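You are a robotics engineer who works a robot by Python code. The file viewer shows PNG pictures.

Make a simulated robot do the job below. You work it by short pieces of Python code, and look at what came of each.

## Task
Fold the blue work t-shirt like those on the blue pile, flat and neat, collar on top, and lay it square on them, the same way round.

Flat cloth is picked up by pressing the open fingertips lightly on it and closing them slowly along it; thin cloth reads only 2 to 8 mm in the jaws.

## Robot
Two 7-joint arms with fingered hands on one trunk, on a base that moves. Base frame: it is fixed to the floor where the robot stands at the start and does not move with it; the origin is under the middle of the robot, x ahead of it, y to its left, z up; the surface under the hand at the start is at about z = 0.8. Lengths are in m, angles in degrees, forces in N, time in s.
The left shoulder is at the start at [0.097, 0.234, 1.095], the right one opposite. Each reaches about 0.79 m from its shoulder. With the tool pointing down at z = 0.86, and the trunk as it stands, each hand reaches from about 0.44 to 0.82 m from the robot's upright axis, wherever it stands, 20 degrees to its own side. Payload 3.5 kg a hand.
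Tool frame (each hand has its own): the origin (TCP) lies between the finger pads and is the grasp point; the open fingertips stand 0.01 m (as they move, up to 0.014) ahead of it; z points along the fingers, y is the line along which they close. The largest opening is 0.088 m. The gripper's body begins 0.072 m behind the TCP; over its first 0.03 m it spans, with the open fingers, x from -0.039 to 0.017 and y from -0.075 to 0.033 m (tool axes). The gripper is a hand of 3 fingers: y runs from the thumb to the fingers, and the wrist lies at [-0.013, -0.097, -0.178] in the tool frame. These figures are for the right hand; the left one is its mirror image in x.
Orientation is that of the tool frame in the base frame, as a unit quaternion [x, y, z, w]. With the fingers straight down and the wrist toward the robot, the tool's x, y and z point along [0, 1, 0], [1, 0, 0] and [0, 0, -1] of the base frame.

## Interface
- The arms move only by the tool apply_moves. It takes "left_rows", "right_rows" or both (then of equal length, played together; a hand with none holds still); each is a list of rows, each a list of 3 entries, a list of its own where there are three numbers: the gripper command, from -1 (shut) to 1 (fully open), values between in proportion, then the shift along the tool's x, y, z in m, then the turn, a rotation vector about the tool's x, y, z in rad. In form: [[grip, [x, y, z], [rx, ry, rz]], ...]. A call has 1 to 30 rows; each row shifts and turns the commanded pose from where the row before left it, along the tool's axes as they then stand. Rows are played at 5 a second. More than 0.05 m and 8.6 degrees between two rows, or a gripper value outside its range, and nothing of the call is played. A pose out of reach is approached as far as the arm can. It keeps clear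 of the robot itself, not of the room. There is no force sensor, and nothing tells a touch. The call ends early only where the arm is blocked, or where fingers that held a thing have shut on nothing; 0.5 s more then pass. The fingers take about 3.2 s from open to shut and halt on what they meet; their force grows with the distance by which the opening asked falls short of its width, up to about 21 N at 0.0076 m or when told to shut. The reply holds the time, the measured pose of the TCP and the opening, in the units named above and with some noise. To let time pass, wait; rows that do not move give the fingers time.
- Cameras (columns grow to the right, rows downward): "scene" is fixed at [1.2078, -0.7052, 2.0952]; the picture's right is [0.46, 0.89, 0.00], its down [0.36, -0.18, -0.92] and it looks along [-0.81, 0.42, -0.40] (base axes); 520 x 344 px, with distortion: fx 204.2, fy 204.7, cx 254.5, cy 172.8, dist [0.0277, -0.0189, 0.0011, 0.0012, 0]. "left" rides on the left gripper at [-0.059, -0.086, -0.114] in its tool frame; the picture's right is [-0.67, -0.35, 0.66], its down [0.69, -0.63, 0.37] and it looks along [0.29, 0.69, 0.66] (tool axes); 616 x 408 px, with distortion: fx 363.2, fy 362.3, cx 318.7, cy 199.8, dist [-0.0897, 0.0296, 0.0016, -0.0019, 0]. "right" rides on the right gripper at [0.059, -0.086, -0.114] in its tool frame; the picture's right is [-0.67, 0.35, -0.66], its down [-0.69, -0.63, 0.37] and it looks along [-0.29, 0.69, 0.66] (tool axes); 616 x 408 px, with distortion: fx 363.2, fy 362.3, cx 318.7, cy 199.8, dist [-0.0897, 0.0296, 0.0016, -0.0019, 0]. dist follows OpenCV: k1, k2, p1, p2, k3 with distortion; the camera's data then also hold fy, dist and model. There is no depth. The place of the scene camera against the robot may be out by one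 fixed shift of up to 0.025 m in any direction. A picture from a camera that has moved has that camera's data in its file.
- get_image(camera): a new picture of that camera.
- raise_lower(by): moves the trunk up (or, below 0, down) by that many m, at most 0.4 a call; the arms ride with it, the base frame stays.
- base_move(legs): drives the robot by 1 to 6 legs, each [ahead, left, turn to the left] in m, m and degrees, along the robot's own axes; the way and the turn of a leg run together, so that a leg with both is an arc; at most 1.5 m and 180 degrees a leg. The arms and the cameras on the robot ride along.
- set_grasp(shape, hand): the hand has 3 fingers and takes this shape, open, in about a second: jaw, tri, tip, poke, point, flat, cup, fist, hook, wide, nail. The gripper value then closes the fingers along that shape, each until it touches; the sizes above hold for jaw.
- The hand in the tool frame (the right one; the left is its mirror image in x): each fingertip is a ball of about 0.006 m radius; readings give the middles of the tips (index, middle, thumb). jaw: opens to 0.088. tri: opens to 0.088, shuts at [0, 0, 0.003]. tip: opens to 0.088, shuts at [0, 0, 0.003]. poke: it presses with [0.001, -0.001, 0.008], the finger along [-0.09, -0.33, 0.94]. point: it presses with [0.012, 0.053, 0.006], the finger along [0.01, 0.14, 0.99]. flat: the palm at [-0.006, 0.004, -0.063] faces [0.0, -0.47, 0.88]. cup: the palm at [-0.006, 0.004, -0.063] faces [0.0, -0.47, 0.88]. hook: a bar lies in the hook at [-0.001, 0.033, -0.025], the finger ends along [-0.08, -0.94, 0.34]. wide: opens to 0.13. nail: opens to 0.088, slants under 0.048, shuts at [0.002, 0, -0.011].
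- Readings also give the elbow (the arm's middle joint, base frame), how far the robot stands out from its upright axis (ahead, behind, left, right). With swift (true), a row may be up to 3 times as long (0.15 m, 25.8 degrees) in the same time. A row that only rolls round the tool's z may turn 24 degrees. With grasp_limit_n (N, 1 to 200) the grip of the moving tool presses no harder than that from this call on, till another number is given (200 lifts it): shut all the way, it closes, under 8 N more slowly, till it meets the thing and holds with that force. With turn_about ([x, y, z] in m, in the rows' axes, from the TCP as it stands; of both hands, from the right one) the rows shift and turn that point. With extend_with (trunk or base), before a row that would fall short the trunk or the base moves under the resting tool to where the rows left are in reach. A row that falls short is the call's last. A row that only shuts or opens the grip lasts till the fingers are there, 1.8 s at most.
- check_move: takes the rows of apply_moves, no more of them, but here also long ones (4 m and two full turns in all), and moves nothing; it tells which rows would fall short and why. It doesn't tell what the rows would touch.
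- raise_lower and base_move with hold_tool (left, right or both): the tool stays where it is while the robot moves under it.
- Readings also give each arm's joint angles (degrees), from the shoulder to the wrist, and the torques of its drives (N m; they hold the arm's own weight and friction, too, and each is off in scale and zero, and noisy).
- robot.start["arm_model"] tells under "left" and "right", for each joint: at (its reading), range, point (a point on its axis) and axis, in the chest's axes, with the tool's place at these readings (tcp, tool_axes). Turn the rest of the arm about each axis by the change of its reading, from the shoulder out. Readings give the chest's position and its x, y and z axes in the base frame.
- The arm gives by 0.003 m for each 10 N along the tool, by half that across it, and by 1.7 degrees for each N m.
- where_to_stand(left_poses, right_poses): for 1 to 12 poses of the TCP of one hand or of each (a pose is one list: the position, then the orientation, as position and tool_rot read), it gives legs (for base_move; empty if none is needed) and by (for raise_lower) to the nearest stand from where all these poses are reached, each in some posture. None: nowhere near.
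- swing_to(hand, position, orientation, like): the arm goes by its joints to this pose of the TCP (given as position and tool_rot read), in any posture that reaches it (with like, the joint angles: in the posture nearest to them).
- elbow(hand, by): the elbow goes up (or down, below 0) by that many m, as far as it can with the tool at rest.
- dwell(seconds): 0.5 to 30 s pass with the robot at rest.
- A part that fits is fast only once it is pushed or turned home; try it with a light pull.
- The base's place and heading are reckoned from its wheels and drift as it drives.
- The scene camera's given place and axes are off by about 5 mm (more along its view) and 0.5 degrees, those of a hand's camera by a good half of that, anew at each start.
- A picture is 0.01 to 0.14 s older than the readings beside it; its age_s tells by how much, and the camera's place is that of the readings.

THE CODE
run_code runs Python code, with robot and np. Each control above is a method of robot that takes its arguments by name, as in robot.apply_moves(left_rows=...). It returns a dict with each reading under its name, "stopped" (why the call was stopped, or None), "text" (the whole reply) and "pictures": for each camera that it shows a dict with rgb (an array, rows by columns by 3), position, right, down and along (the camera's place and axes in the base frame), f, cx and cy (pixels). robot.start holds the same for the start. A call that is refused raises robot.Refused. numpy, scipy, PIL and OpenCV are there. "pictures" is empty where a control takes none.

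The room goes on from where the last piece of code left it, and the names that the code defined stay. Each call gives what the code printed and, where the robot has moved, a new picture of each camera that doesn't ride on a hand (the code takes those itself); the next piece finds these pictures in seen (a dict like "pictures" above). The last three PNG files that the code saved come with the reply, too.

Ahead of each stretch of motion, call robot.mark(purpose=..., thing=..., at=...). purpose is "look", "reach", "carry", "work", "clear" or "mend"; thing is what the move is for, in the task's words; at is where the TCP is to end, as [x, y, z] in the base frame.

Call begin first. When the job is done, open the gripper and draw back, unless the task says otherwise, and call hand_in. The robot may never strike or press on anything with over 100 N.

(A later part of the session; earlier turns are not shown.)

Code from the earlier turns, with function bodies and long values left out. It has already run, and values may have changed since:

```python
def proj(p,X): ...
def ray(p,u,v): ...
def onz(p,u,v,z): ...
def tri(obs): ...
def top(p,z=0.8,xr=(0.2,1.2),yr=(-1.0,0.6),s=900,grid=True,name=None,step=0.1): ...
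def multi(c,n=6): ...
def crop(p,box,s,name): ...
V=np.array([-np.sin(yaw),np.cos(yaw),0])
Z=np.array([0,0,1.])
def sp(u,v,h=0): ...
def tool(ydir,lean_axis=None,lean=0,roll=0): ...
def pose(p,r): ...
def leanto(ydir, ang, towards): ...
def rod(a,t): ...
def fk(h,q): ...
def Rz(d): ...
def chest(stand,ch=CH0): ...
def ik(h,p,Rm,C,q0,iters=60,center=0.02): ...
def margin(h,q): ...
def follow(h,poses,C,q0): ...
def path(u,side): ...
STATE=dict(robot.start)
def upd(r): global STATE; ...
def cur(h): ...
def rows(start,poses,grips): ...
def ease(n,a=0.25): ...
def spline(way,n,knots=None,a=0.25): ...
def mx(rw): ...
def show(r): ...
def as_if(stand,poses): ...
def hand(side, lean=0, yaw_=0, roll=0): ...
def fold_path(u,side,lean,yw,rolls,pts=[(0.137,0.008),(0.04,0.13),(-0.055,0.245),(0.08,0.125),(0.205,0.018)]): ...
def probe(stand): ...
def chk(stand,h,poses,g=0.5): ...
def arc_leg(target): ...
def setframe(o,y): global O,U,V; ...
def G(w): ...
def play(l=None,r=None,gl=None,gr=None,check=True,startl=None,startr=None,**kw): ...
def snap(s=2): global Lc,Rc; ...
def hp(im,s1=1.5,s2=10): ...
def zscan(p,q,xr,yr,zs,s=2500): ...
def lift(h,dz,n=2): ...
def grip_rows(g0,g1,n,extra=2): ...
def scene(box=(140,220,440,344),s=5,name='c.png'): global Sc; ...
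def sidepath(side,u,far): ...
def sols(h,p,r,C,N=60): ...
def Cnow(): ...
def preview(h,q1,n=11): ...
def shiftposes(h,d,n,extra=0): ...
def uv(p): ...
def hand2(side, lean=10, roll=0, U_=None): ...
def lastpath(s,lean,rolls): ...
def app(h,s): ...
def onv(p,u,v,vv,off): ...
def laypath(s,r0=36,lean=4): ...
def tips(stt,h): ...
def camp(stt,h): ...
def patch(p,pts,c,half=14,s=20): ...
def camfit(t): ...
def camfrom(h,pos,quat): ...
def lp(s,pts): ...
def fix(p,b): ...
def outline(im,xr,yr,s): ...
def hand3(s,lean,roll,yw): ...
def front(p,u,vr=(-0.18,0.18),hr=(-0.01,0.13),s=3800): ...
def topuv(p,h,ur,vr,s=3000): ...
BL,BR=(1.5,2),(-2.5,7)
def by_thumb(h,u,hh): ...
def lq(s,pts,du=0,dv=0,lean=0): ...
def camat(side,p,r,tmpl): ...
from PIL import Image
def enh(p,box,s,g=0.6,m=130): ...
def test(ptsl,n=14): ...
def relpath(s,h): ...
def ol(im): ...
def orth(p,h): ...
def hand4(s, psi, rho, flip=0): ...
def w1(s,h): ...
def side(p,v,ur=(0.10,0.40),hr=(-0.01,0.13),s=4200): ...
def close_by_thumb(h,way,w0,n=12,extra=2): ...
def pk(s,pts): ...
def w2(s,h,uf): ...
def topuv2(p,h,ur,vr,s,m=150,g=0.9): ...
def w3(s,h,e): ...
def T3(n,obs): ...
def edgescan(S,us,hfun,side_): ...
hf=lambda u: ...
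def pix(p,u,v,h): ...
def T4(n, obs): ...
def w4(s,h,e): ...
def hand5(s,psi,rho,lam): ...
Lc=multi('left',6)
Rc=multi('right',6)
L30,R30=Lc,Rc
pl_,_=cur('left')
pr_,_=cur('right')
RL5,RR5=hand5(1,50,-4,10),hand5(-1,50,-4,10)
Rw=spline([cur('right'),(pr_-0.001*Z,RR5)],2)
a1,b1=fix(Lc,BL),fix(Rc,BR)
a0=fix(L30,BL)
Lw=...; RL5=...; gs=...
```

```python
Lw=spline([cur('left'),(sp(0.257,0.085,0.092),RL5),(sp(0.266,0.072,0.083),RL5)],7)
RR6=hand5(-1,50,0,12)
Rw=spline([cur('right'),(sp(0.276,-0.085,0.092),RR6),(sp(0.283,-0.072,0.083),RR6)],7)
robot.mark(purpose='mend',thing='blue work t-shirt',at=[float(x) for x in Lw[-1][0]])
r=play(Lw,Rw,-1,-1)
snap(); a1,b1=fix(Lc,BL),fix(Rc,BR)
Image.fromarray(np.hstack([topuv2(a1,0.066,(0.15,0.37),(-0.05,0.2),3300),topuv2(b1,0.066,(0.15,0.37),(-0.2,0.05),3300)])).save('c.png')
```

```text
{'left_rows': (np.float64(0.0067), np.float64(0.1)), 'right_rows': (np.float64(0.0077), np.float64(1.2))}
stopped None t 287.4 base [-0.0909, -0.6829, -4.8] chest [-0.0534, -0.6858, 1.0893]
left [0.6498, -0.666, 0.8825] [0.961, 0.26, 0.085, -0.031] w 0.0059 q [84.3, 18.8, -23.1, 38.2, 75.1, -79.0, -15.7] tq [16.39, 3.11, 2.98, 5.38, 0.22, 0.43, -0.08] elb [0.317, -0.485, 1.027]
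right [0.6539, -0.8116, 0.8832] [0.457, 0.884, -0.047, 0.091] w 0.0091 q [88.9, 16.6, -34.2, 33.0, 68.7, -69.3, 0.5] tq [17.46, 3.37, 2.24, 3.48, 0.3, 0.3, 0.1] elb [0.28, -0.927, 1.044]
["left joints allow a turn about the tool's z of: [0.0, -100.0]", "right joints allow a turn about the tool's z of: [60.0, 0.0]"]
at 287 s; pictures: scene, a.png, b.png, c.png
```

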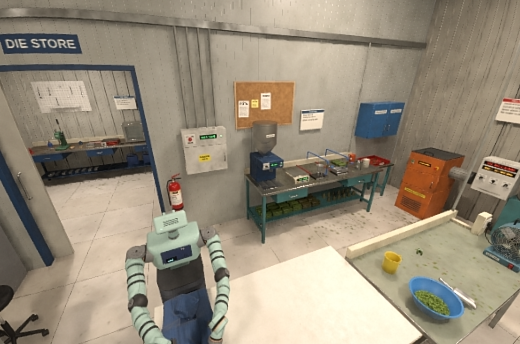

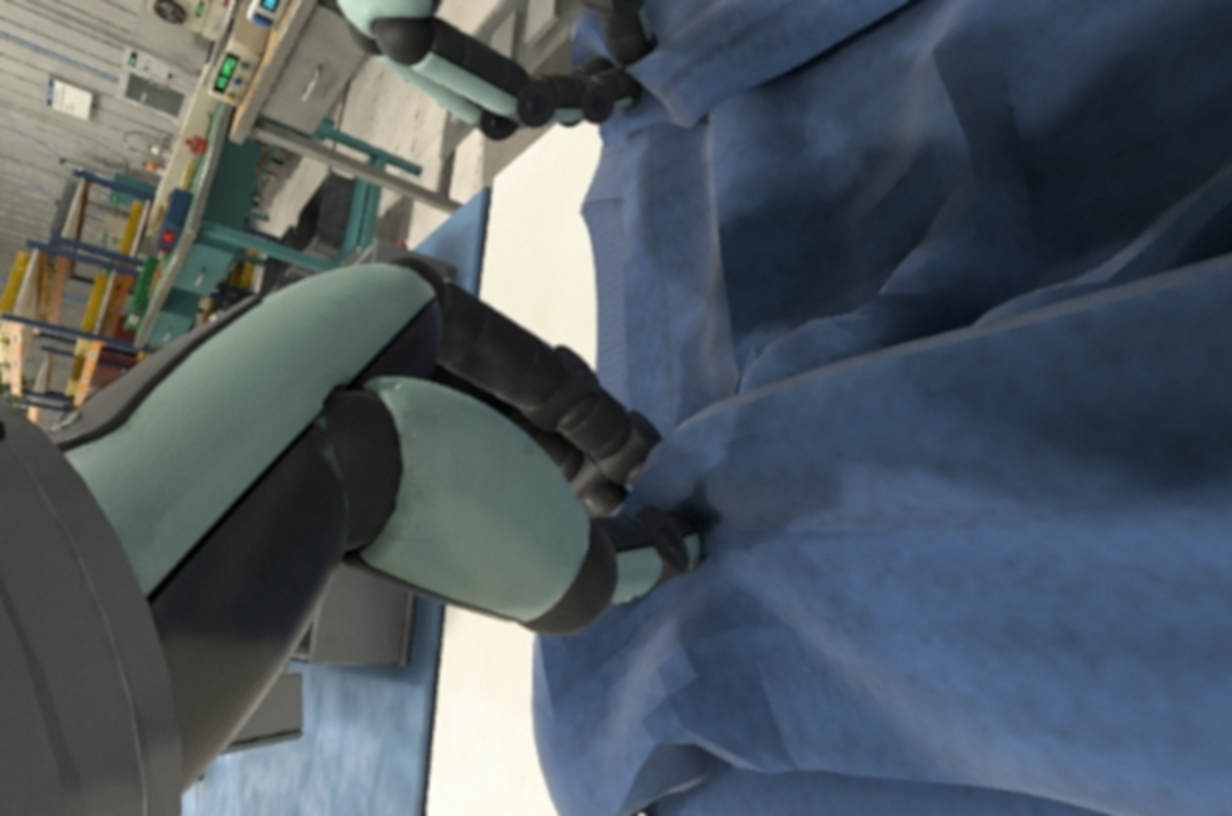

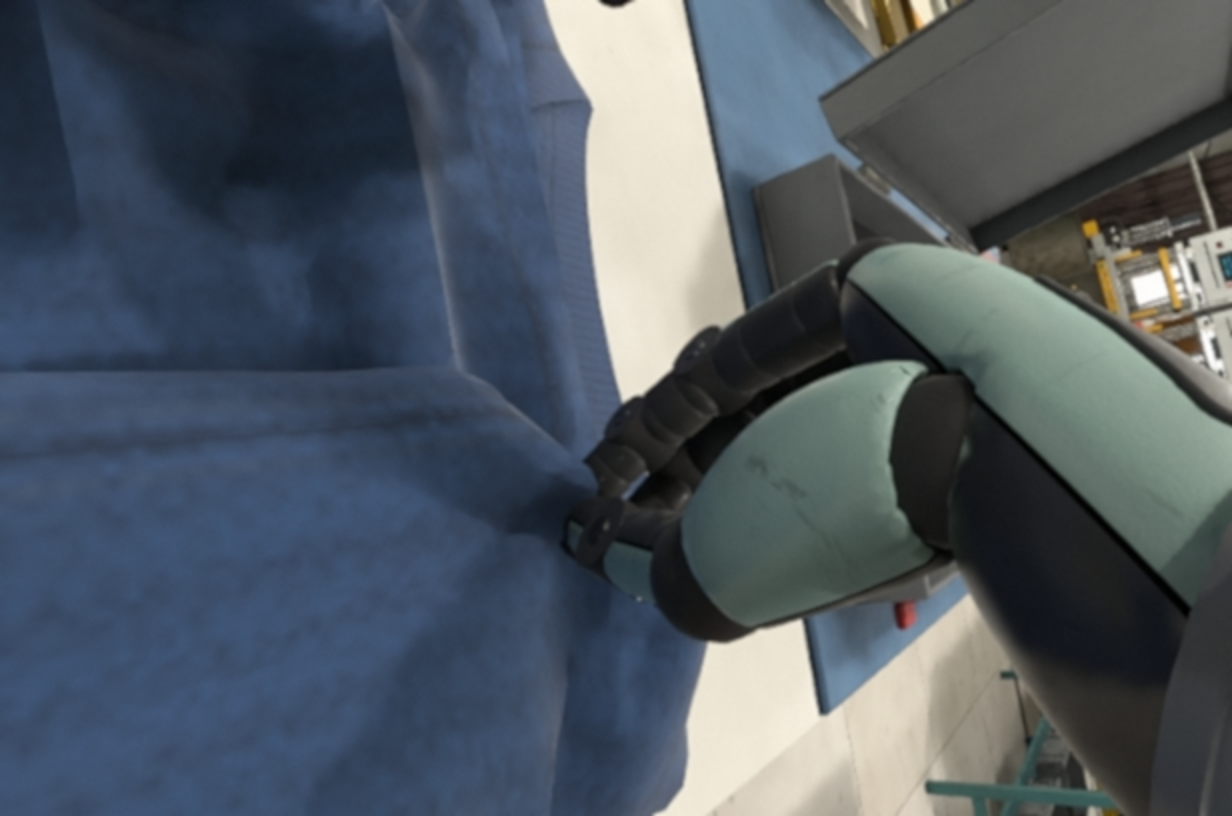

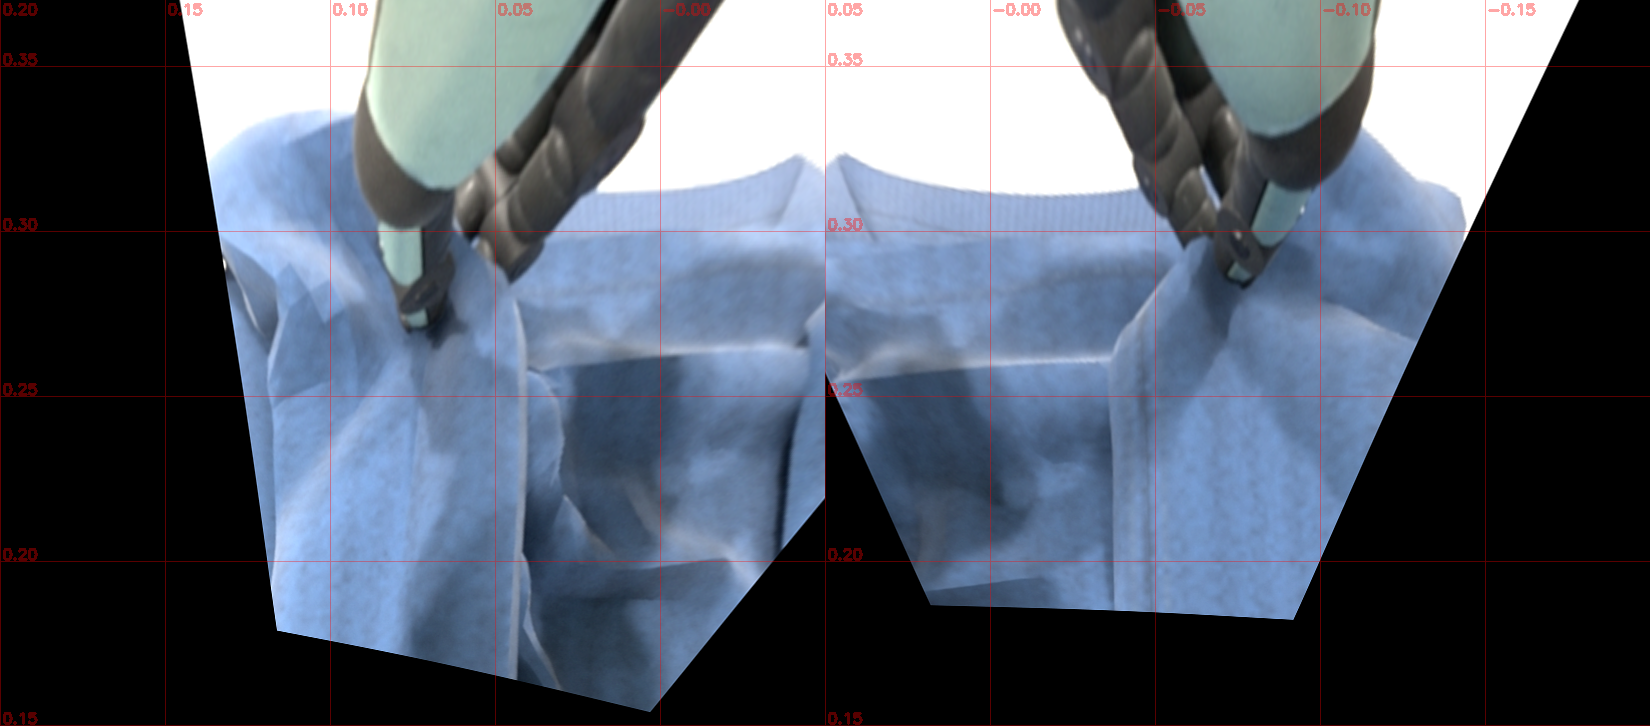

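```python
Lw=spline([cur('left'),(sp(0.266,0.088,0.081),RL5),(sp(0.265,0.098,0.074),RL5)],6)
Rw=spline([cur('right'),(sp(0.284,-0.069,0.076),RR6)],6)
gs=[-1]*6
for i in(1,2,3):
    Lw.append((sp(0.265,0.098,0.074+0.003*i),RL5)); Rw.append((sp(0.284,-0.069,0.076+0.003*i),RR6)); gs.append(G(0.004+0.008*i))
Lw+=spline([Lw[-1],(sp(0.25,0.105,0.125),RL5),(sp(0.15,0.16,0.19),hand4(1,60,3)),(sp(0.06,0.19,0.21),hand4(1,70,3))],13)
Rw+=spline([Rw[-1],(sp(0.268,-0.078,0.125),RR6),(sp(0.16,-0.15,0.19),hand4(-1,62,3)),(sp(0.06,-0.19,0.21),hand4(-1,70,3))],13)
gs+=[G(0.034)]*13
robot.mark(purpose='mend',thing='blue work t-shirt',at=[float(x) for x in Lw[-1][0]])
r=play(Lw,Rw,gs,gs)
Lm=multi('left',6);Rm=multi('right',6); L32,R32=Lm,Rm; L_,R_=fix(Lm,BL),fix(Rm,BR)
Image.fromarray(np.hstack([topuv2(L_,0.066,(0.0,0.38),(-0.18,0.19),2200),topuv2(R_,0.066,(0.0,0.38),(-0.19,0.18),2200)])).save('b.png')
Image.fromarray(np.hstack([enh(Lm,(280,0,616,330),2.5,1.0,140),enh(Rm,(0,0,336,330),2.5,1.0,140)])).save('c.png')
```

```text
{'left_rows': (np.float64(0.0272), np.float64(4.8)), 'right_rows': (np.float64(0.0302), np.float64(3.3))}
stopped None t 293.0 base [-0.0909, -0.6829, -4.8] chest [-0.0547, -0.6858, 1.0894]
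left [0.4539, -0.5328, 1.012] [0.842, 0.539, 0.014, 0.022] w 0.0352 q [63.2, 57.8, -17.7, 117.9, 101.2, -115.8, 73.5] tq [10.32, 4.86, 5.48, 0.92, -0.05, 0.21, -0.04] elb [0.25, -0.269, 1.02]
right [0.4235, -0.9112, 1.0102] [0.606, 0.795, 0.02, 0.018] w 0.0315 q [66.6, 59.1, -23.4, 117.4, 99.4, -111.0, 73.3] tq [11.03, 4.74, 4.47, 0.67, -0.07, 0.04, 0.1] elb [0.176, -1.149, 1.035]
["left joints allow a turn about the tool's z of: [100.0, -70.0]", "right joints allow a turn about the tool's z of: [70.0, -100.0]"]
at 293 s; pictures: scene, b.png, c.png
```

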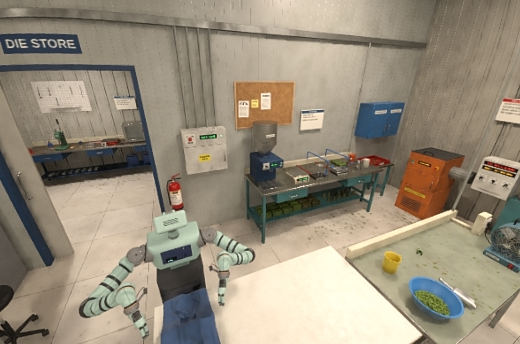

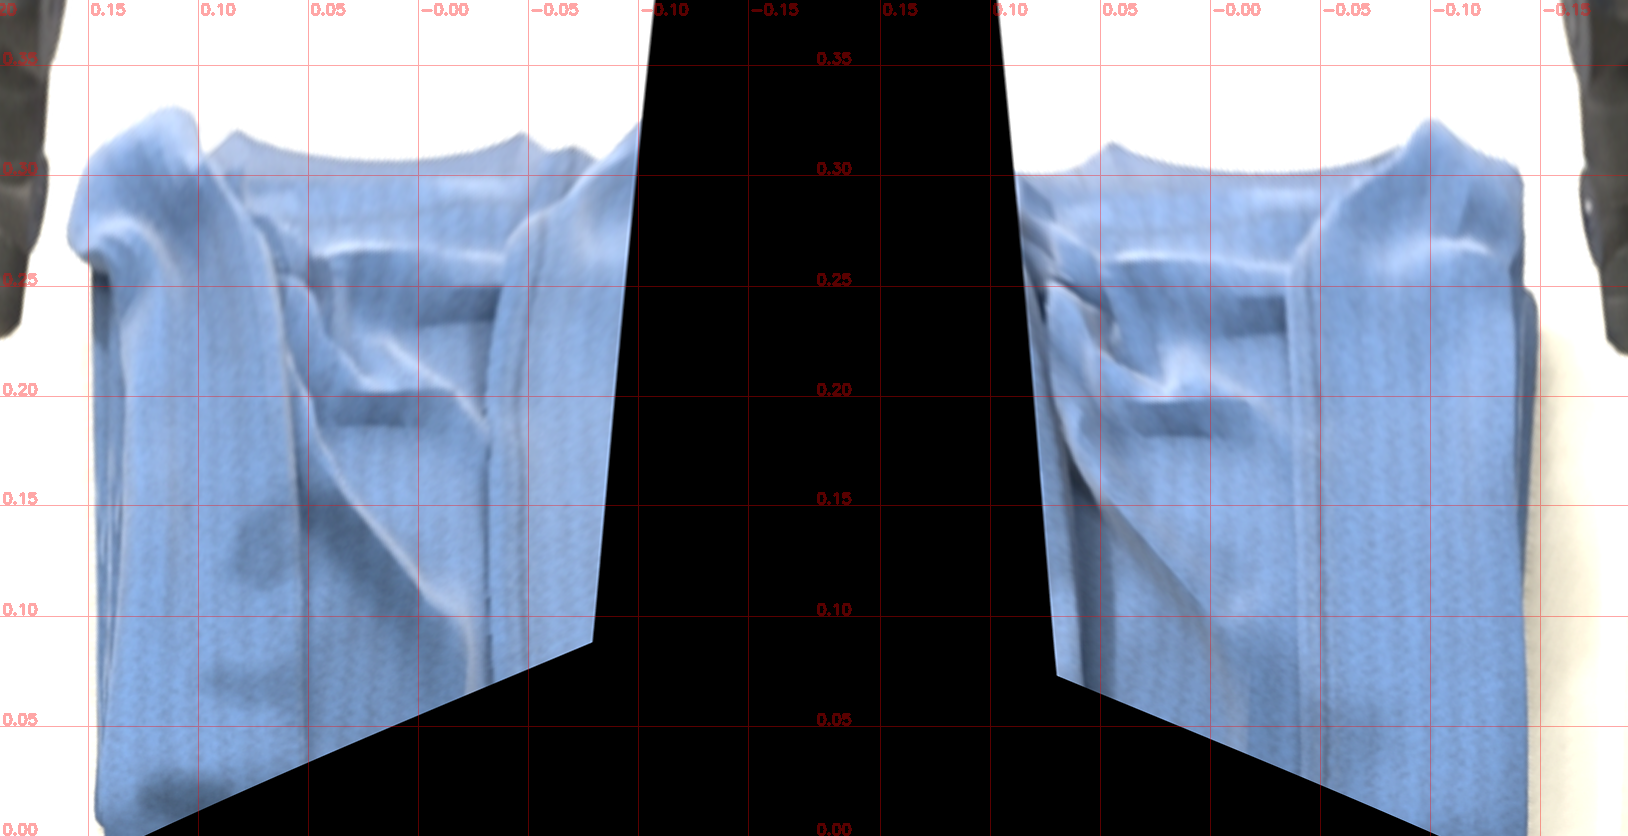

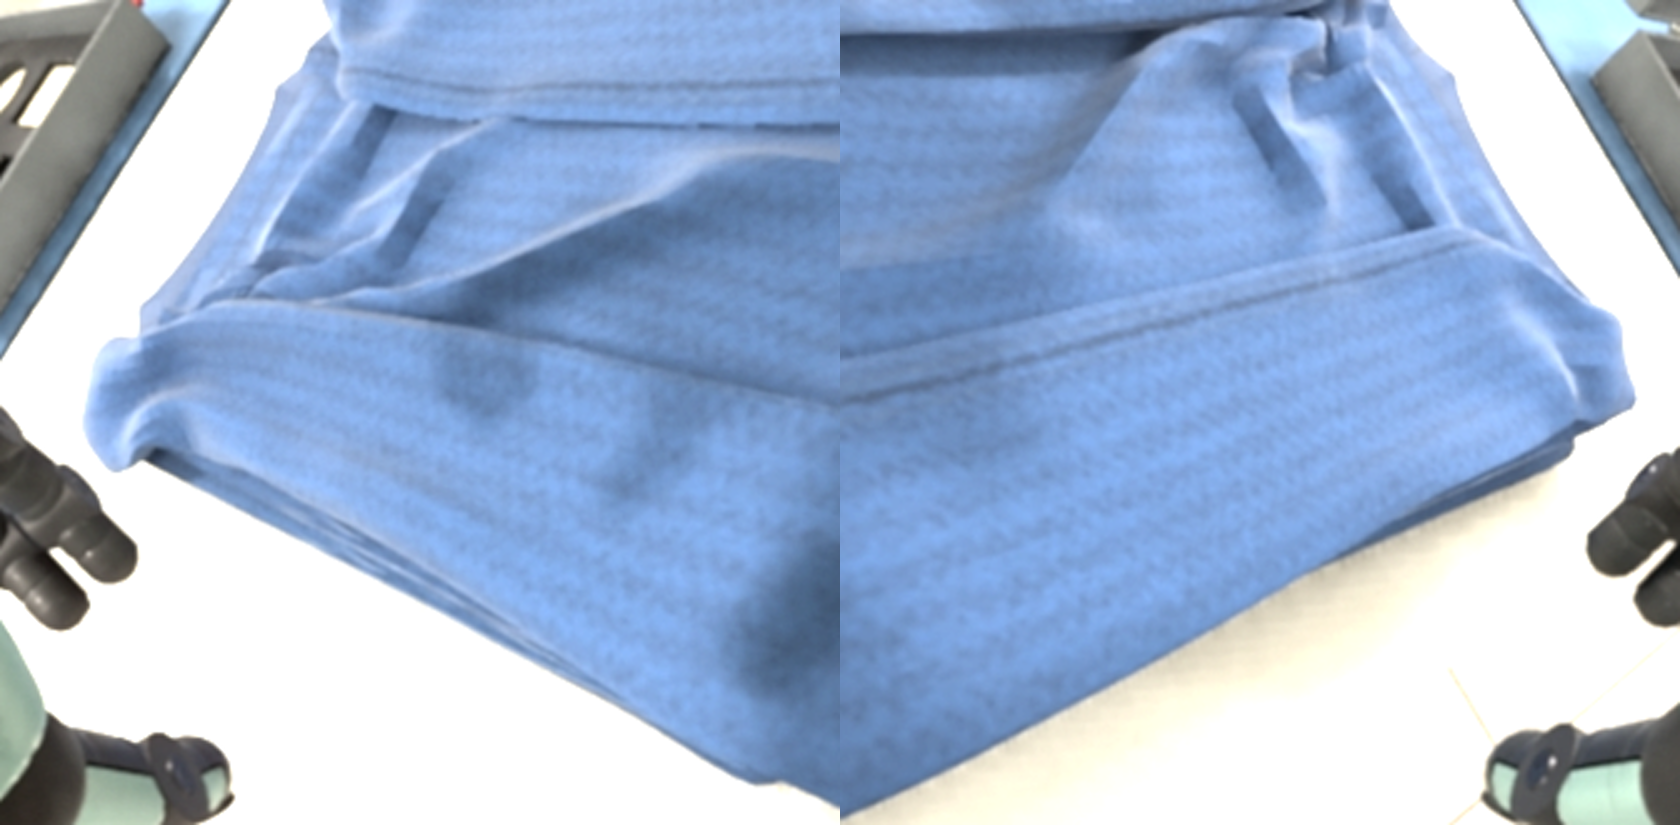

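```python
robot.mark(purpose='mend',thing='blue work t-shirt',at=[float(x) for x in sp(-0.23,0.17,0.12)])
r=upd(robot.base_move(legs=[[-0.24,0,0]])); show(r)
print(uv(cur('left')[0]),uv(cur('right')[0]))
Lw=spline([cur('left'),(sp(-0.225,0.18,0.13),hand4(1,66,12))],7); Rw=spline([cur('right'),(sp(-0.225,-0.18,0.13),hand4(-1,66,12))],7)
r=play(Lw,Rw,G(0.05),G(0.05))
Lm=multi('left',6);Rm=multi('right',6); L33,R33=Lm,Rm
print(uv(Lm['position']),uv(Rm['position']))
Image.fromarray(enh(Lm,(216,0,616,408),3,0.9,150)).save('a.png'); Image.fromarray(enh(Rm,(0,0,400,408),3,0.9,150)).save('b.png')
```

```text
stopped None t 295.4 base [-0.3299, -0.6622, -5.3] chest [-0.2949, -0.6618, 1.0894]
left [0.2145, -0.5094, 1.0114] [0.842, 0.539, 0.014, 0.022] w 0.0352 q [63.1, 57.6, -17.7, 117.7, 101.0, -115.7, 73.4] tq [10.76, 4.39, 5.42, 0.42, -0.04, 0.22, -0.03] elb [0.01, -0.246, 1.02]
right [0.1833, -0.8878, 1.01] [0.607, 0.795, 0.02, 0.018] w 0.0315 q [66.6, 59.0, -23.4, 117.4, 99.3, -111.0, 73.2] tq [12.15, 4.44, 4.61, 0.19, -0.04, 0.07, 0.07] elb [-0.064, -1.125, 1.035]
[-0.1806  0.1937  0.2114] [-0.1814 -0.1859  0.21  ]
{'left_rows': (np.float64(0.016), np.float64(1.7)), 'right_rows': (np.float64(0.0156), np.float64(1.7))}
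stopped None t 297.3 base [-0.3298, -0.6622, -5.3] chest [-0.2955, -0.6618, 1.0891]
left [0.169, -0.5192, 0.9304] [0.855, 0.507, 0.055, 0.091] w 0.0486 q [39.1, 50.9, -11.1, 134.3, 78.0, -102.6, 63.5] tq [8.55, 4.34, 4.43, 1.91, -0.03, 0.23, -0.06] elb [-0.056, -0.235, 0.924]
right [0.1398, -0.8784, 0.9301] [0.575, 0.811, 0.084, 0.059] w 0.049 q [42.2, 55.5, -16.2, 133.4, 77.3, -97.0, 64.7] tq [9.7, 5.14, 3.89, 1.71, -0.01, 0.1, 0.12] elb [-0.131, -1.137, 0.948]
["left joints allow a turn about the tool's z of: [290.0, -40.0]", "right joints allow a turn about the tool's z of: [60.0, -290.0]"]
[-0.3472  0.1703  0.223 ] [-0.3478 -0.1708  0.2253]
at 297 s; pictures: scene, a.png, b.png
```

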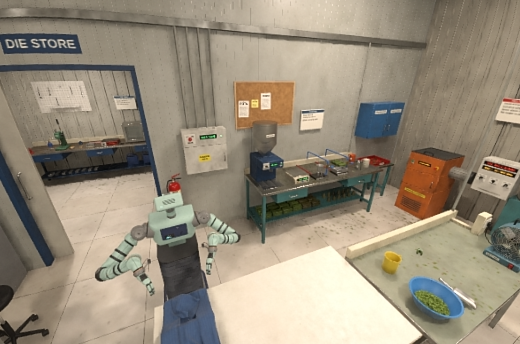

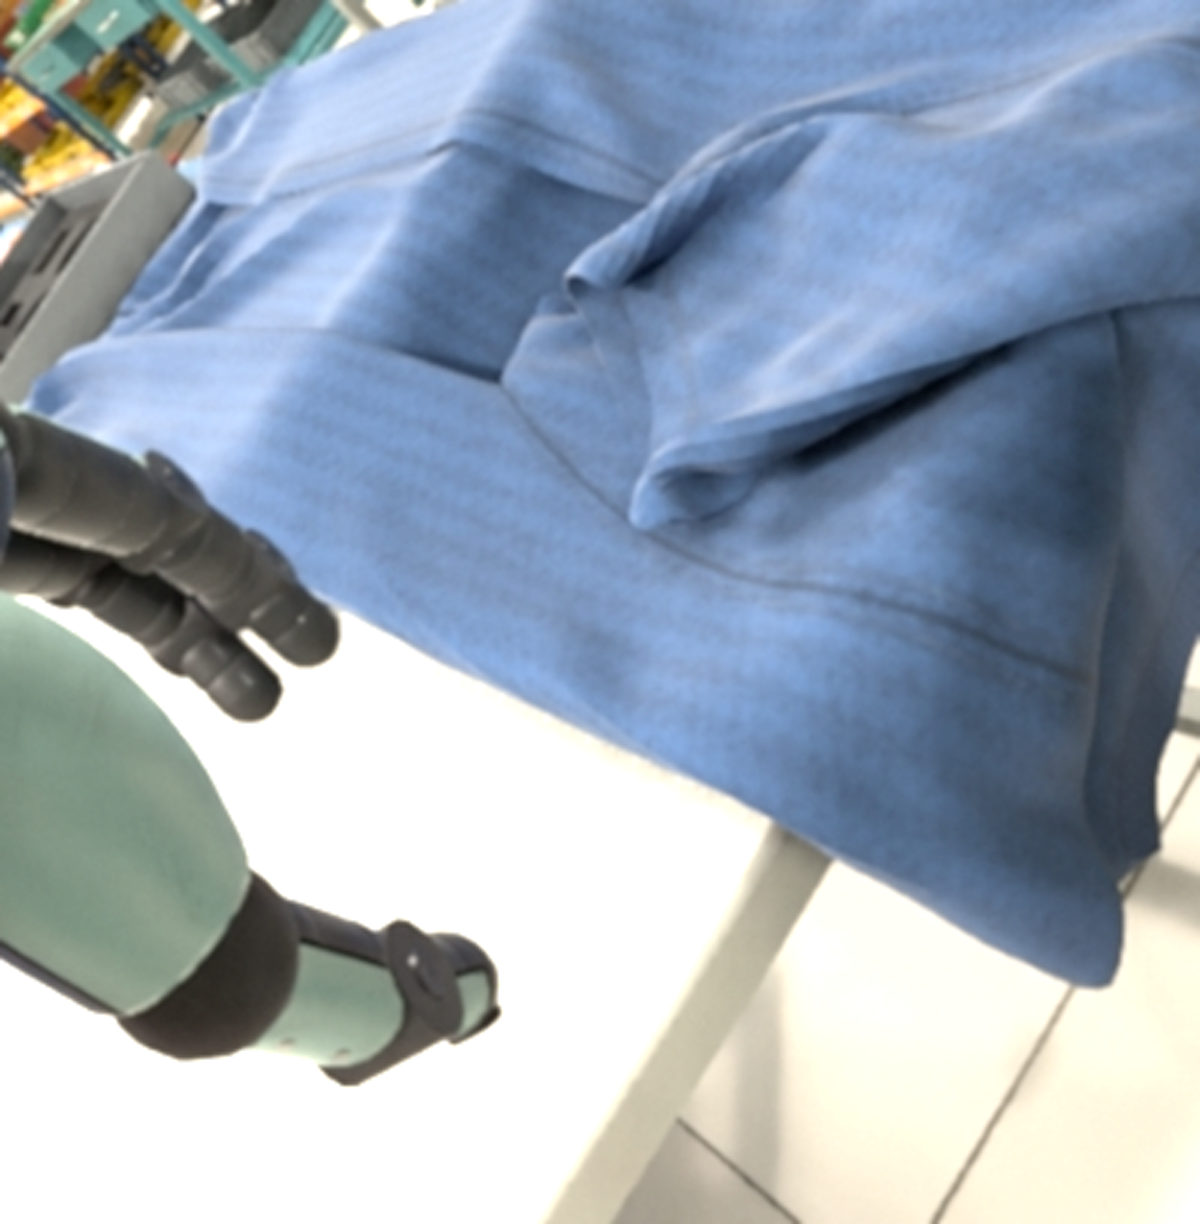

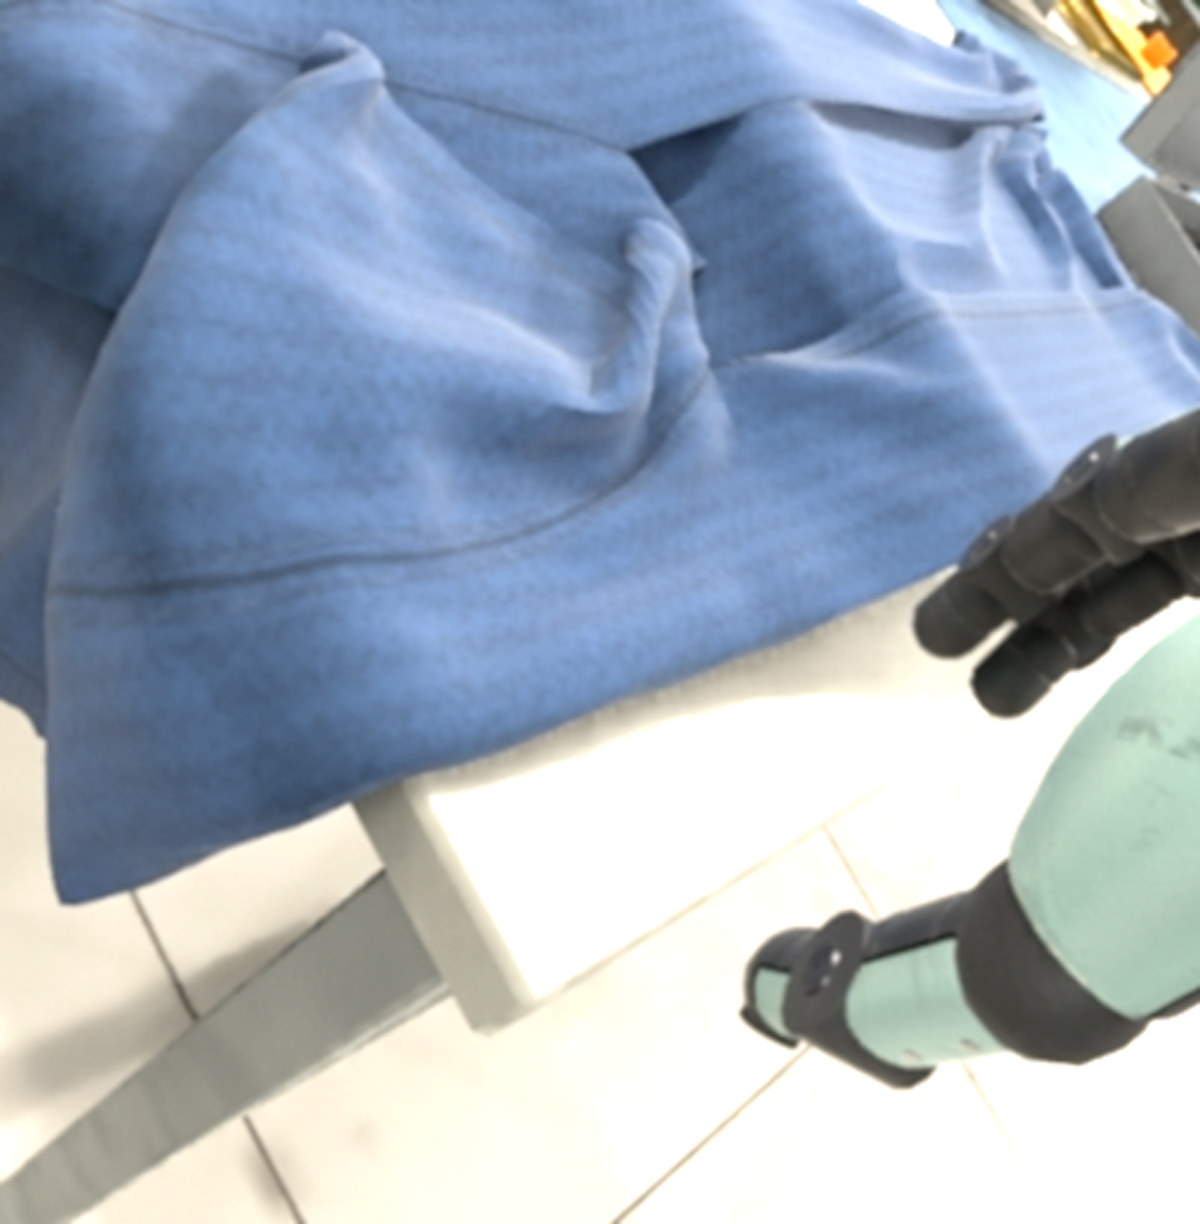

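```python
a3,b3=fix(L33,BL),fix(R33,BR)
for hh in(0.0,-0.02,-0.04,-0.06):
    print(hh,uv(onz(a3,216+1105/3,988/3,0.8+hh)),uv(onz(b3,62/3,903/3,0.8+hh)))
print('edge',uv(onz(a3,216+745/3,870/3,0.8)),uv(onz(b3,430/3,800/3,0.8)),uv(onz(b3,535/3,1000/3,0.8)))
C=Cnow()
for ps,rh in((50,60),(55,70),(45,70)):
    res_=[]
    for s,h in((1,'left'),(-1,'right')):
        W=spline([cur(h),(sp(-0.27,s*0.2,0.06),hand4(s,ps+5,rh-25)),(sp(-0.295,s*0.175,-0.02),hand4(s,ps,rh))],12)
        W2=W+spline([W[-1],(sp(-0.245,s*0.12,-0.03),hand4(s,ps,rh)),(sp(-0.255,s*0.122,0.0),hand4(s,ps,rh))],8)
        q,e,pts_=follow(h,W2,C,np.array(STATE[h+'_joint angles']))[-1]
        res_.append((robot.check_move(**{h+'_rows':rows(cur(h),W2,0)})['text'].split('\n')[0][:140],q.round(0).tolist(),uv(pts_[3]).round(2).tolist()))
    print(ps,rh,res_)
```

```text
0.0 [-0.2702  0.1417  0.    ] [-0.2783 -0.124   0.    ]
-0.02 [-0.2633  0.1391 -0.02  ] [-0.2722 -0.1199 -0.02  ]
-0.04 [-0.2564  0.1365 -0.04  ] [-0.266  -0.1157 -0.04  ]
-0.06 [-0.2495  0.134  -0.06  ] [-0.2598 -0.1116 -0.06  ]
edge [-0.197  0.153  0.   ] [-0.2103 -0.1337  0.    ] [-0.2124 -0.1829  0.    ]
50 60 [('every row is in reach', [11.0, 50.0, -37.0, 115.0, 57.0, 20.0, -31.0], [-0.6, 0.46, 0.07]), ('every row is in reach', [11.0, 47.0, -35.0, 115.0, 48.0, 16.0, -21.0], [-0.62, -0.45, 0.06])]
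55 70 [('every row is in reach', [6.0, 39.0, -32.0, 110.0, 31.0, 29.0, -18.0], [-0.64, 0.42, 0.03]), ('every row is in reach', [5.0, 36.0, -30.0, 109.0, 22.0, 27.0, -9.0], [-0.65, -0.4, 0.03])]
45 70 [('every row is in reach', [0.0, -1.0, 7.0, 105.0, 126.0, -61.0, -83.0], [-0.67, 0.24, -0.02]), ('every row is in reach', [19.0, 52.0, -48.0, 106.0, 35.0, 42.0, -17.0], [-0.58, -0.46, 0.08])]
at 297 s; pictures: scene
```

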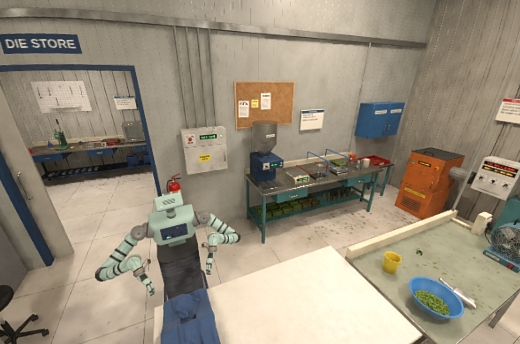

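```python
PS3,RH3=50,60
Lw=spline([cur('left'),(sp(-0.275,0.2,0.06),hand4(1,55,35)),(sp(-0.295,0.18,-0.02),hand4(1,PS3,RH3))],12)
Rw=spline([cur('right'),(sp(-0.28,-0.195,0.06),hand4(-1,55,35)),(sp(-0.302,-0.165,-0.02),hand4(-1,PS3,RH3))],12)
robot.mark(purpose='mend',thing='blue work t-shirt',at=[float(x) for x in Lw[-1][0]])
r=play(Lw,Rw,G(0.07),G(0.07))
Lm=multi('left',6);Rm=multi('right',6); L34,R34=Lm,Rm
print(uv(Lm['position']),uv(Rm['position']))
Image.fromarray(enh(Lm,(216,0,616,408),3,0.7,150)).save('a.png'); Image.fromarray(enh(Rm,(0,0,400,408),3,0.7,150)).save('b.png')
```

```text
{'left_rows': (np.float64(0.0188), np.float64(5.1)), 'right_rows': (np.float64(0.019), np.float64(5.2))}
stopped None t 300.8 base [-0.3298, -0.6622, -5.3] chest [-0.2972, -0.6621, 1.0894]
left [0.0991, -0.5144, 0.7792] [0.799, 0.335, 0.192, 0.46] w 0.0678 q [-10.8, 18.1, 0.1, 114.6, 128.9, -41.1, -87.5] tq [0.97, 2.32, 2.12, 7.37, 0.34, 0.12, -0.05] elb [-0.321, -0.324, 0.809]
right [0.0656, -0.8581, 0.779] [0.396, 0.77, 0.443, 0.231] w 0.072 q [3.0, 56.2, -36.9, 116.2, 39.6, 30.0, -18.8] tq [3.54, 5.24, 2.64, 4.32, 0.13, 0.41, 0.09] elb [-0.306, -1.143, 0.898]
["left joints allow a turn about the tool's z of: [360.0, -240.0]", "right joints allow a turn about the tool's z of: [30.0, -130.0]"]
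[-0.4414  0.2253 -0.0381] [-0.448  -0.213  -0.0373]
at 301 s; pictures: scene, a.png, b.png
```

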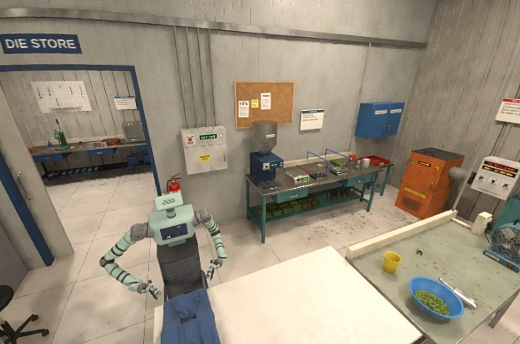

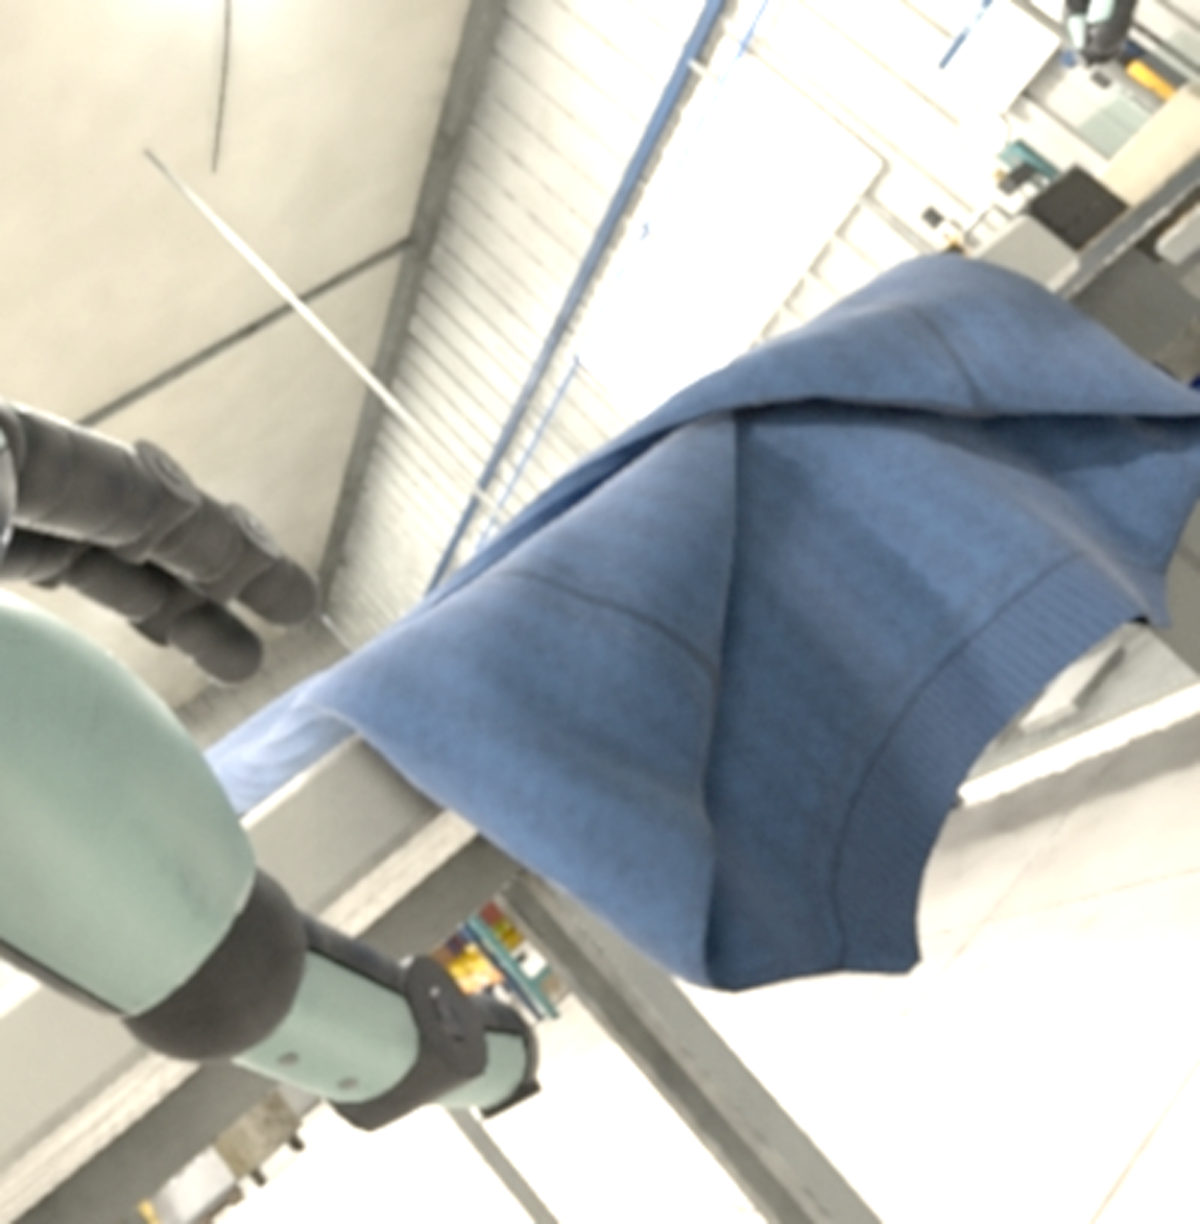

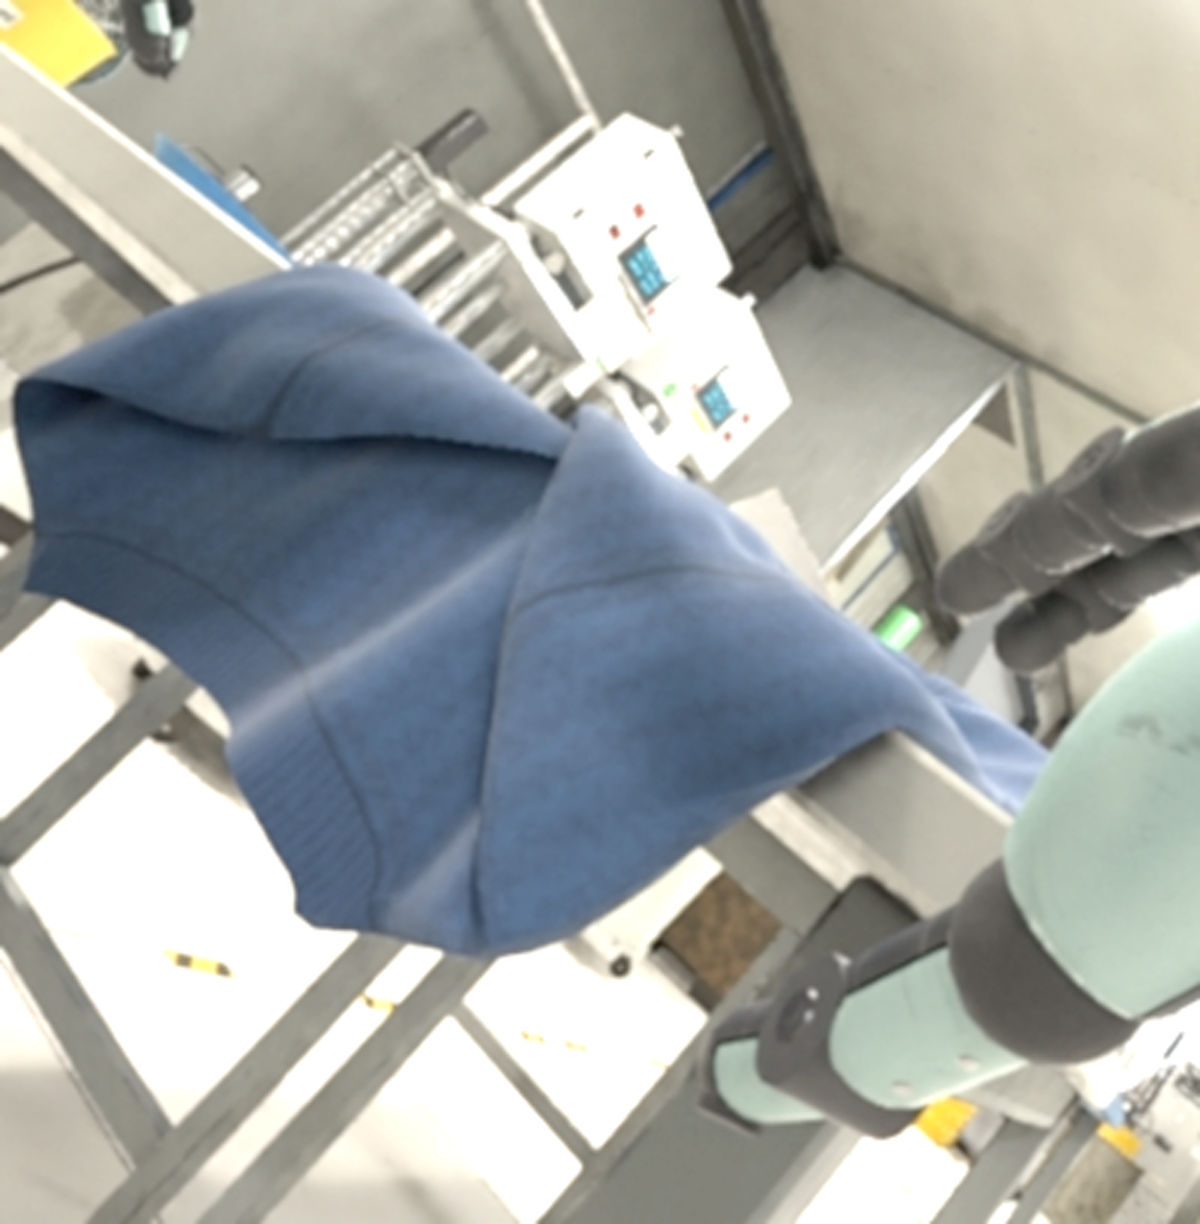

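```python
a4,b4=fix(L34,BL),fix(R34,BR)
T3('L corner',[(a3,216+1105/3,985/3),(a4,216+715/3,988/3),(b4,17/3,388/3)])
T3('R corner',[(b3,62/3,903/3),(b4,485/3,955/3)])
T3('L seam top',[(a3,216+1088/3,682/3),(a4,216+716/3,678/3),(b4,268/3,435/3)])
T3('R seam top',[(b3,50/3,595/3),(b4,512/3,612/3),(a4,216+985/3,415/3)])
T3('L collar tip',[(a4,216+918/3,968/3),(b4,24/3,590/3)])
T3('R collar tip',[(a4,216+1168/3,625/3),(b4,297/3,912/3)])
Image.fromarray(np.vstack([side(a4,0.135,ur=(-0.32,-0.14),hr=(-0.1,0.04),s=4500),side(b4,-0.125,ur=(-0.32,-0.14),hr=(-0.1,0.04),s=4500)])).save('a.png')
```

```text
L corner [-0.2425  0.1313 -0.0867] [[2.7, 3.5], [-0.2, -0.5], [3.4, 1.6]]
R corner [-0.2499 -0.1059 -0.0908] [[1.1, 0.7], [-1.1, -1.0]]
L seam top [-0.2237  0.0708 -0.0476] [[2.9, 1.4], [0.8, 2.7], [4.0, -0.8]]
R seam top [-0.2385 -0.0457 -0.0425] [[2.7, -3.4], [-1.9, 1.9], [2.0, -2.5]]
L collar tip [-0.2282  0.0855 -0.1206] [[4.3, 3.2], [3.9, -1.9]]
R collar tip [-0.2232 -0.0503 -0.1185] [[3.6, 1.9], [3.9, -2.8]]
at 301 s; pictures: a.png
```

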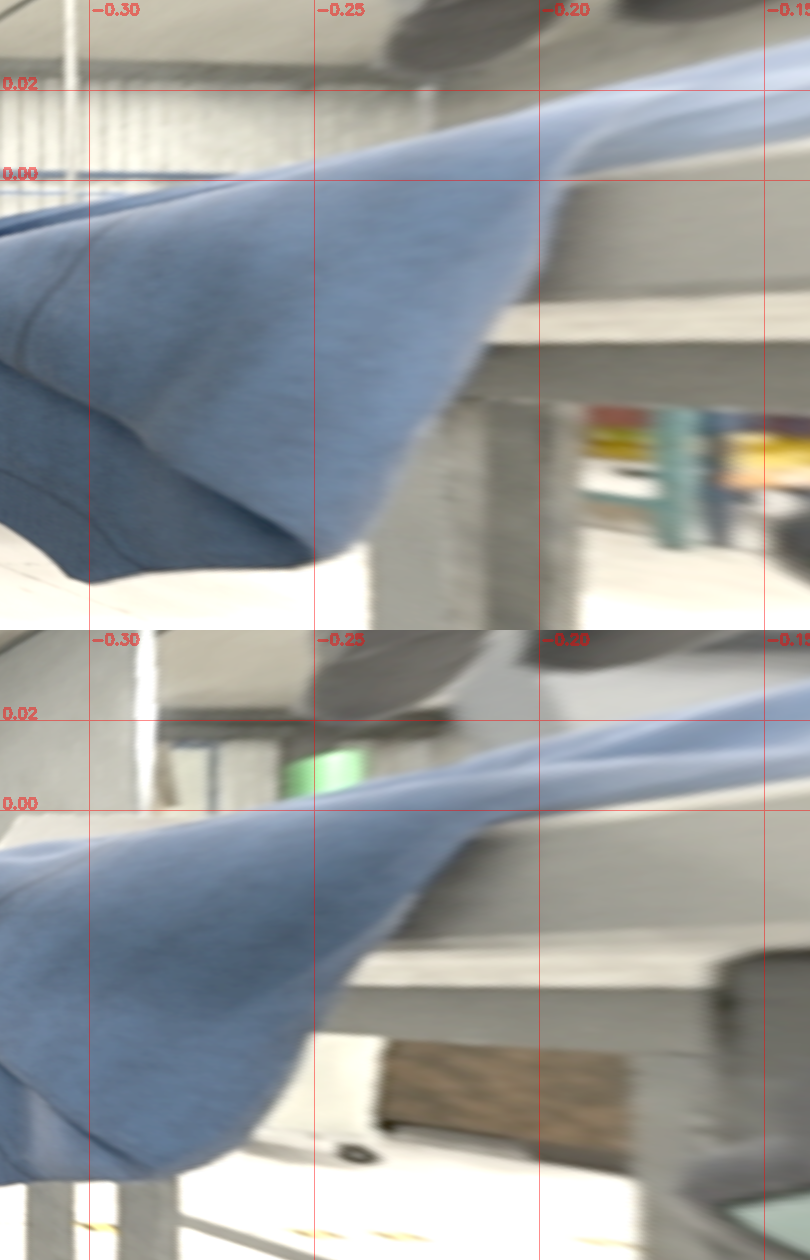

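```python
def bythumb(s,t,R_,w): return (sp(*t)+R_.apply([0,1,0])*(w/2+0.006),R_)
W0=0.066
def scoop(s,fl=52,ps=45,rh=55):
    if s>0: cu,cv,pu=-0.243,0.131,-0.200; ch=-0.087
    else: cu,cv,pu=-0.250,-0.108,-0.213; ch=-0.091
    rad=np.hypot(cu-pu,ch-0.003); off=np.array([0.023,-s*0.015,-0.008])
    Rf=lambda f:hand4(s,ps,rh,f)
    ins=[bythumb(s,(cu-0.025,cv+s*0.02,ch-0.024),Rf(fl-12),W0),bythumb(s,(cu+0.023,cv-s*0.015,ch-0.024),Rf(fl),W0)]
    arc=[bythumb(s,np.array([cu,cv,ch])+off+[-0.002,0,0.003],Rf(fl),W0)]
    for an,f,dv in((48,fl-6,0.002),(30,fl-16,0.004),(15,fl-26,0.005)):
        c=np.array([pu-(rad-0.004)*np.cos(np.radians(an)),cv+s*dv,0.003-(rad-0.004)*np.sin(np.radians(an))])
        arc.append(bythumb(s,c+off,Rf(f),W0))
    return ins,arc
C=Cnow()
for fl in(52,45):
  for s,h in((1,'left'),(-1,'right')):
    ins,arc=scoop(s,fl); W=spline([cur(h)]+ins,12); W2=W+spline([W[-1]]+arc,12)
    out=follow(h,W2,C,np.array(STATE[h+'_joint angles']))
    print(fl,h,robot.check_move(**{h+'_rows':rows(cur(h),W2,0.5)})['text'].split('\n')[0][:200])
    for i in(11,23): q,e,pts_=out[i]; print('   ',q.round(0),round(e,4),'el',uv(pts_[3]).round(2),'wr',uv(pts_[5]).round(2),'tcp',uv(W2[i][0]))
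```

```text
52 left every row is in reach
    [  22.  -10.   32.   58.  152. -118. -124.] 0.0001 el [-0.57  0.19 -0.01] wr [-0.34  0.25 -0.17] tcp [-0.2354  0.1002 -0.0789]
    [  -2.   -4.    6.  107.  128.  -67. -101.] 0.0001 el [-0.68  0.22 -0.02] wr [-0.4   0.26 -0.03] tcp [-0.2693  0.1052  0.0059]
52 right every row is in reach
    [ 28.  25. -49.  57. -14.  90. -48.] 0.0 el [-0.53 -0.33  0.01] wr [-0.34 -0.23 -0.17] tcp [-0.2424 -0.0772 -0.0829]
    [ 12.  42. -41. 109.  18.  35. -25.] 0.0 el [-0.61 -0.43  0.04] wr [-0.41 -0.23 -0.03] tcp [-0.2835 -0.0822  0.0055]
45 left every row is in reach
    [  19.  -11.   28.   65.  147. -107. -122.] 0.0001 el [-0.58  0.19 -0.01] wr [-0.34  0.25 -0.16] tcp [-0.2314  0.1002 -0.0772]
    [ -2.  -0.   3. 110. 121. -58. -93.] 0.0 el [-0.69  0.24 -0.02] wr [-0.4   0.26 -0.02] tcp [-0.2649  0.1052  0.0056]
45 right every row is in reach
    [ 26.  28. -49.  65.  -7.  80. -41.] 0.0 el [-0.54 -0.35  0.02] wr [-0.35 -0.23 -0.16] tcp [-0.2384 -0.0772 -0.0812]
    [ 12.  43. -40. 112.  26.  27. -22.] 0.0 el [-0.61 -0.43  0.05] wr [-0.41 -0.23 -0.02] tcp [-0.2792 -0.0822  0.0052]
at 301 s; pictures: scene
```

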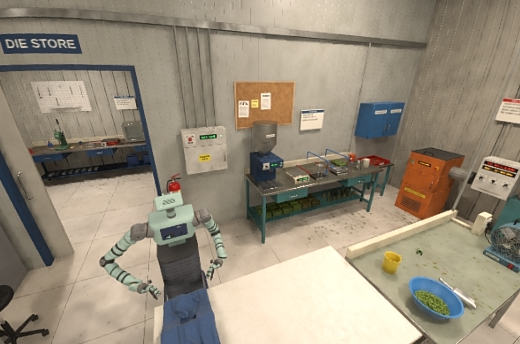

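```python
insL,arcL=scoop(1,50); insR,arcR=scoop(-1,50)
Lw=spline([cur('left')]+insL,13); Rw=spline([cur('right')]+insR,13)
robot.mark(purpose='mend',thing='blue work t-shirt',at=[float(x) for x in Lw[-1][0]])
r=play(Lw,Rw,G(W0),G(W0))
for h in('left','right'): print(h,[uv(t) for t in tips(STATE,h)])
snap(); L35,R35=Lc,Rc
```

```text
{'left_rows': (np.float64(0.0196), np.float64(4.4)), 'right_rows': (np.float64(0.0194), np.float64(4.4))}
stopped None t 303.9 base [-0.3299, -0.6622, -5.3] chest [-0.2961, -0.662, 1.0894]
left [0.1535, -0.5988, 0.7221] [0.673, 0.102, 0.484, 0.549] w 0.0642 q [16.4, -0.5, 9.7, 62.0, 162.1, -100.5, -136.0] tq [5.52, 0.11, -0.16, 6.2, 0.27, 0.17, 0.01] elb [-0.187, -0.434, 0.783]
right [0.1321, -0.7733, 0.7186] [0.153, 0.66, 0.514, 0.526] w 0.0659 q [27.3, 26.1, -49.5, 60.9, -11.7, 87.1, -46.0] tq [7.61, 1.1, 1.9, 3.62, 0.44, 0.32, 0.13] elb [-0.182, -1.014, 0.815]
["left joints allow a turn about the tool's z of: [80.0, -20.0]", "right joints allow a turn about the tool's z of: [210.0, -360.0]"]
left [array([-0.248 ,  0.0786, -0.0476]), array([-0.2412,  0.089 , -0.0408]), array([-0.2179,  0.1147, -0.112 ])]
right [array([-0.2556, -0.0539, -0.0512]), array([-0.2495, -0.0644, -0.0436]), array([-0.2245, -0.0906, -0.1146])]
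at 304 s; pictures: scene, a.png, b.png
```

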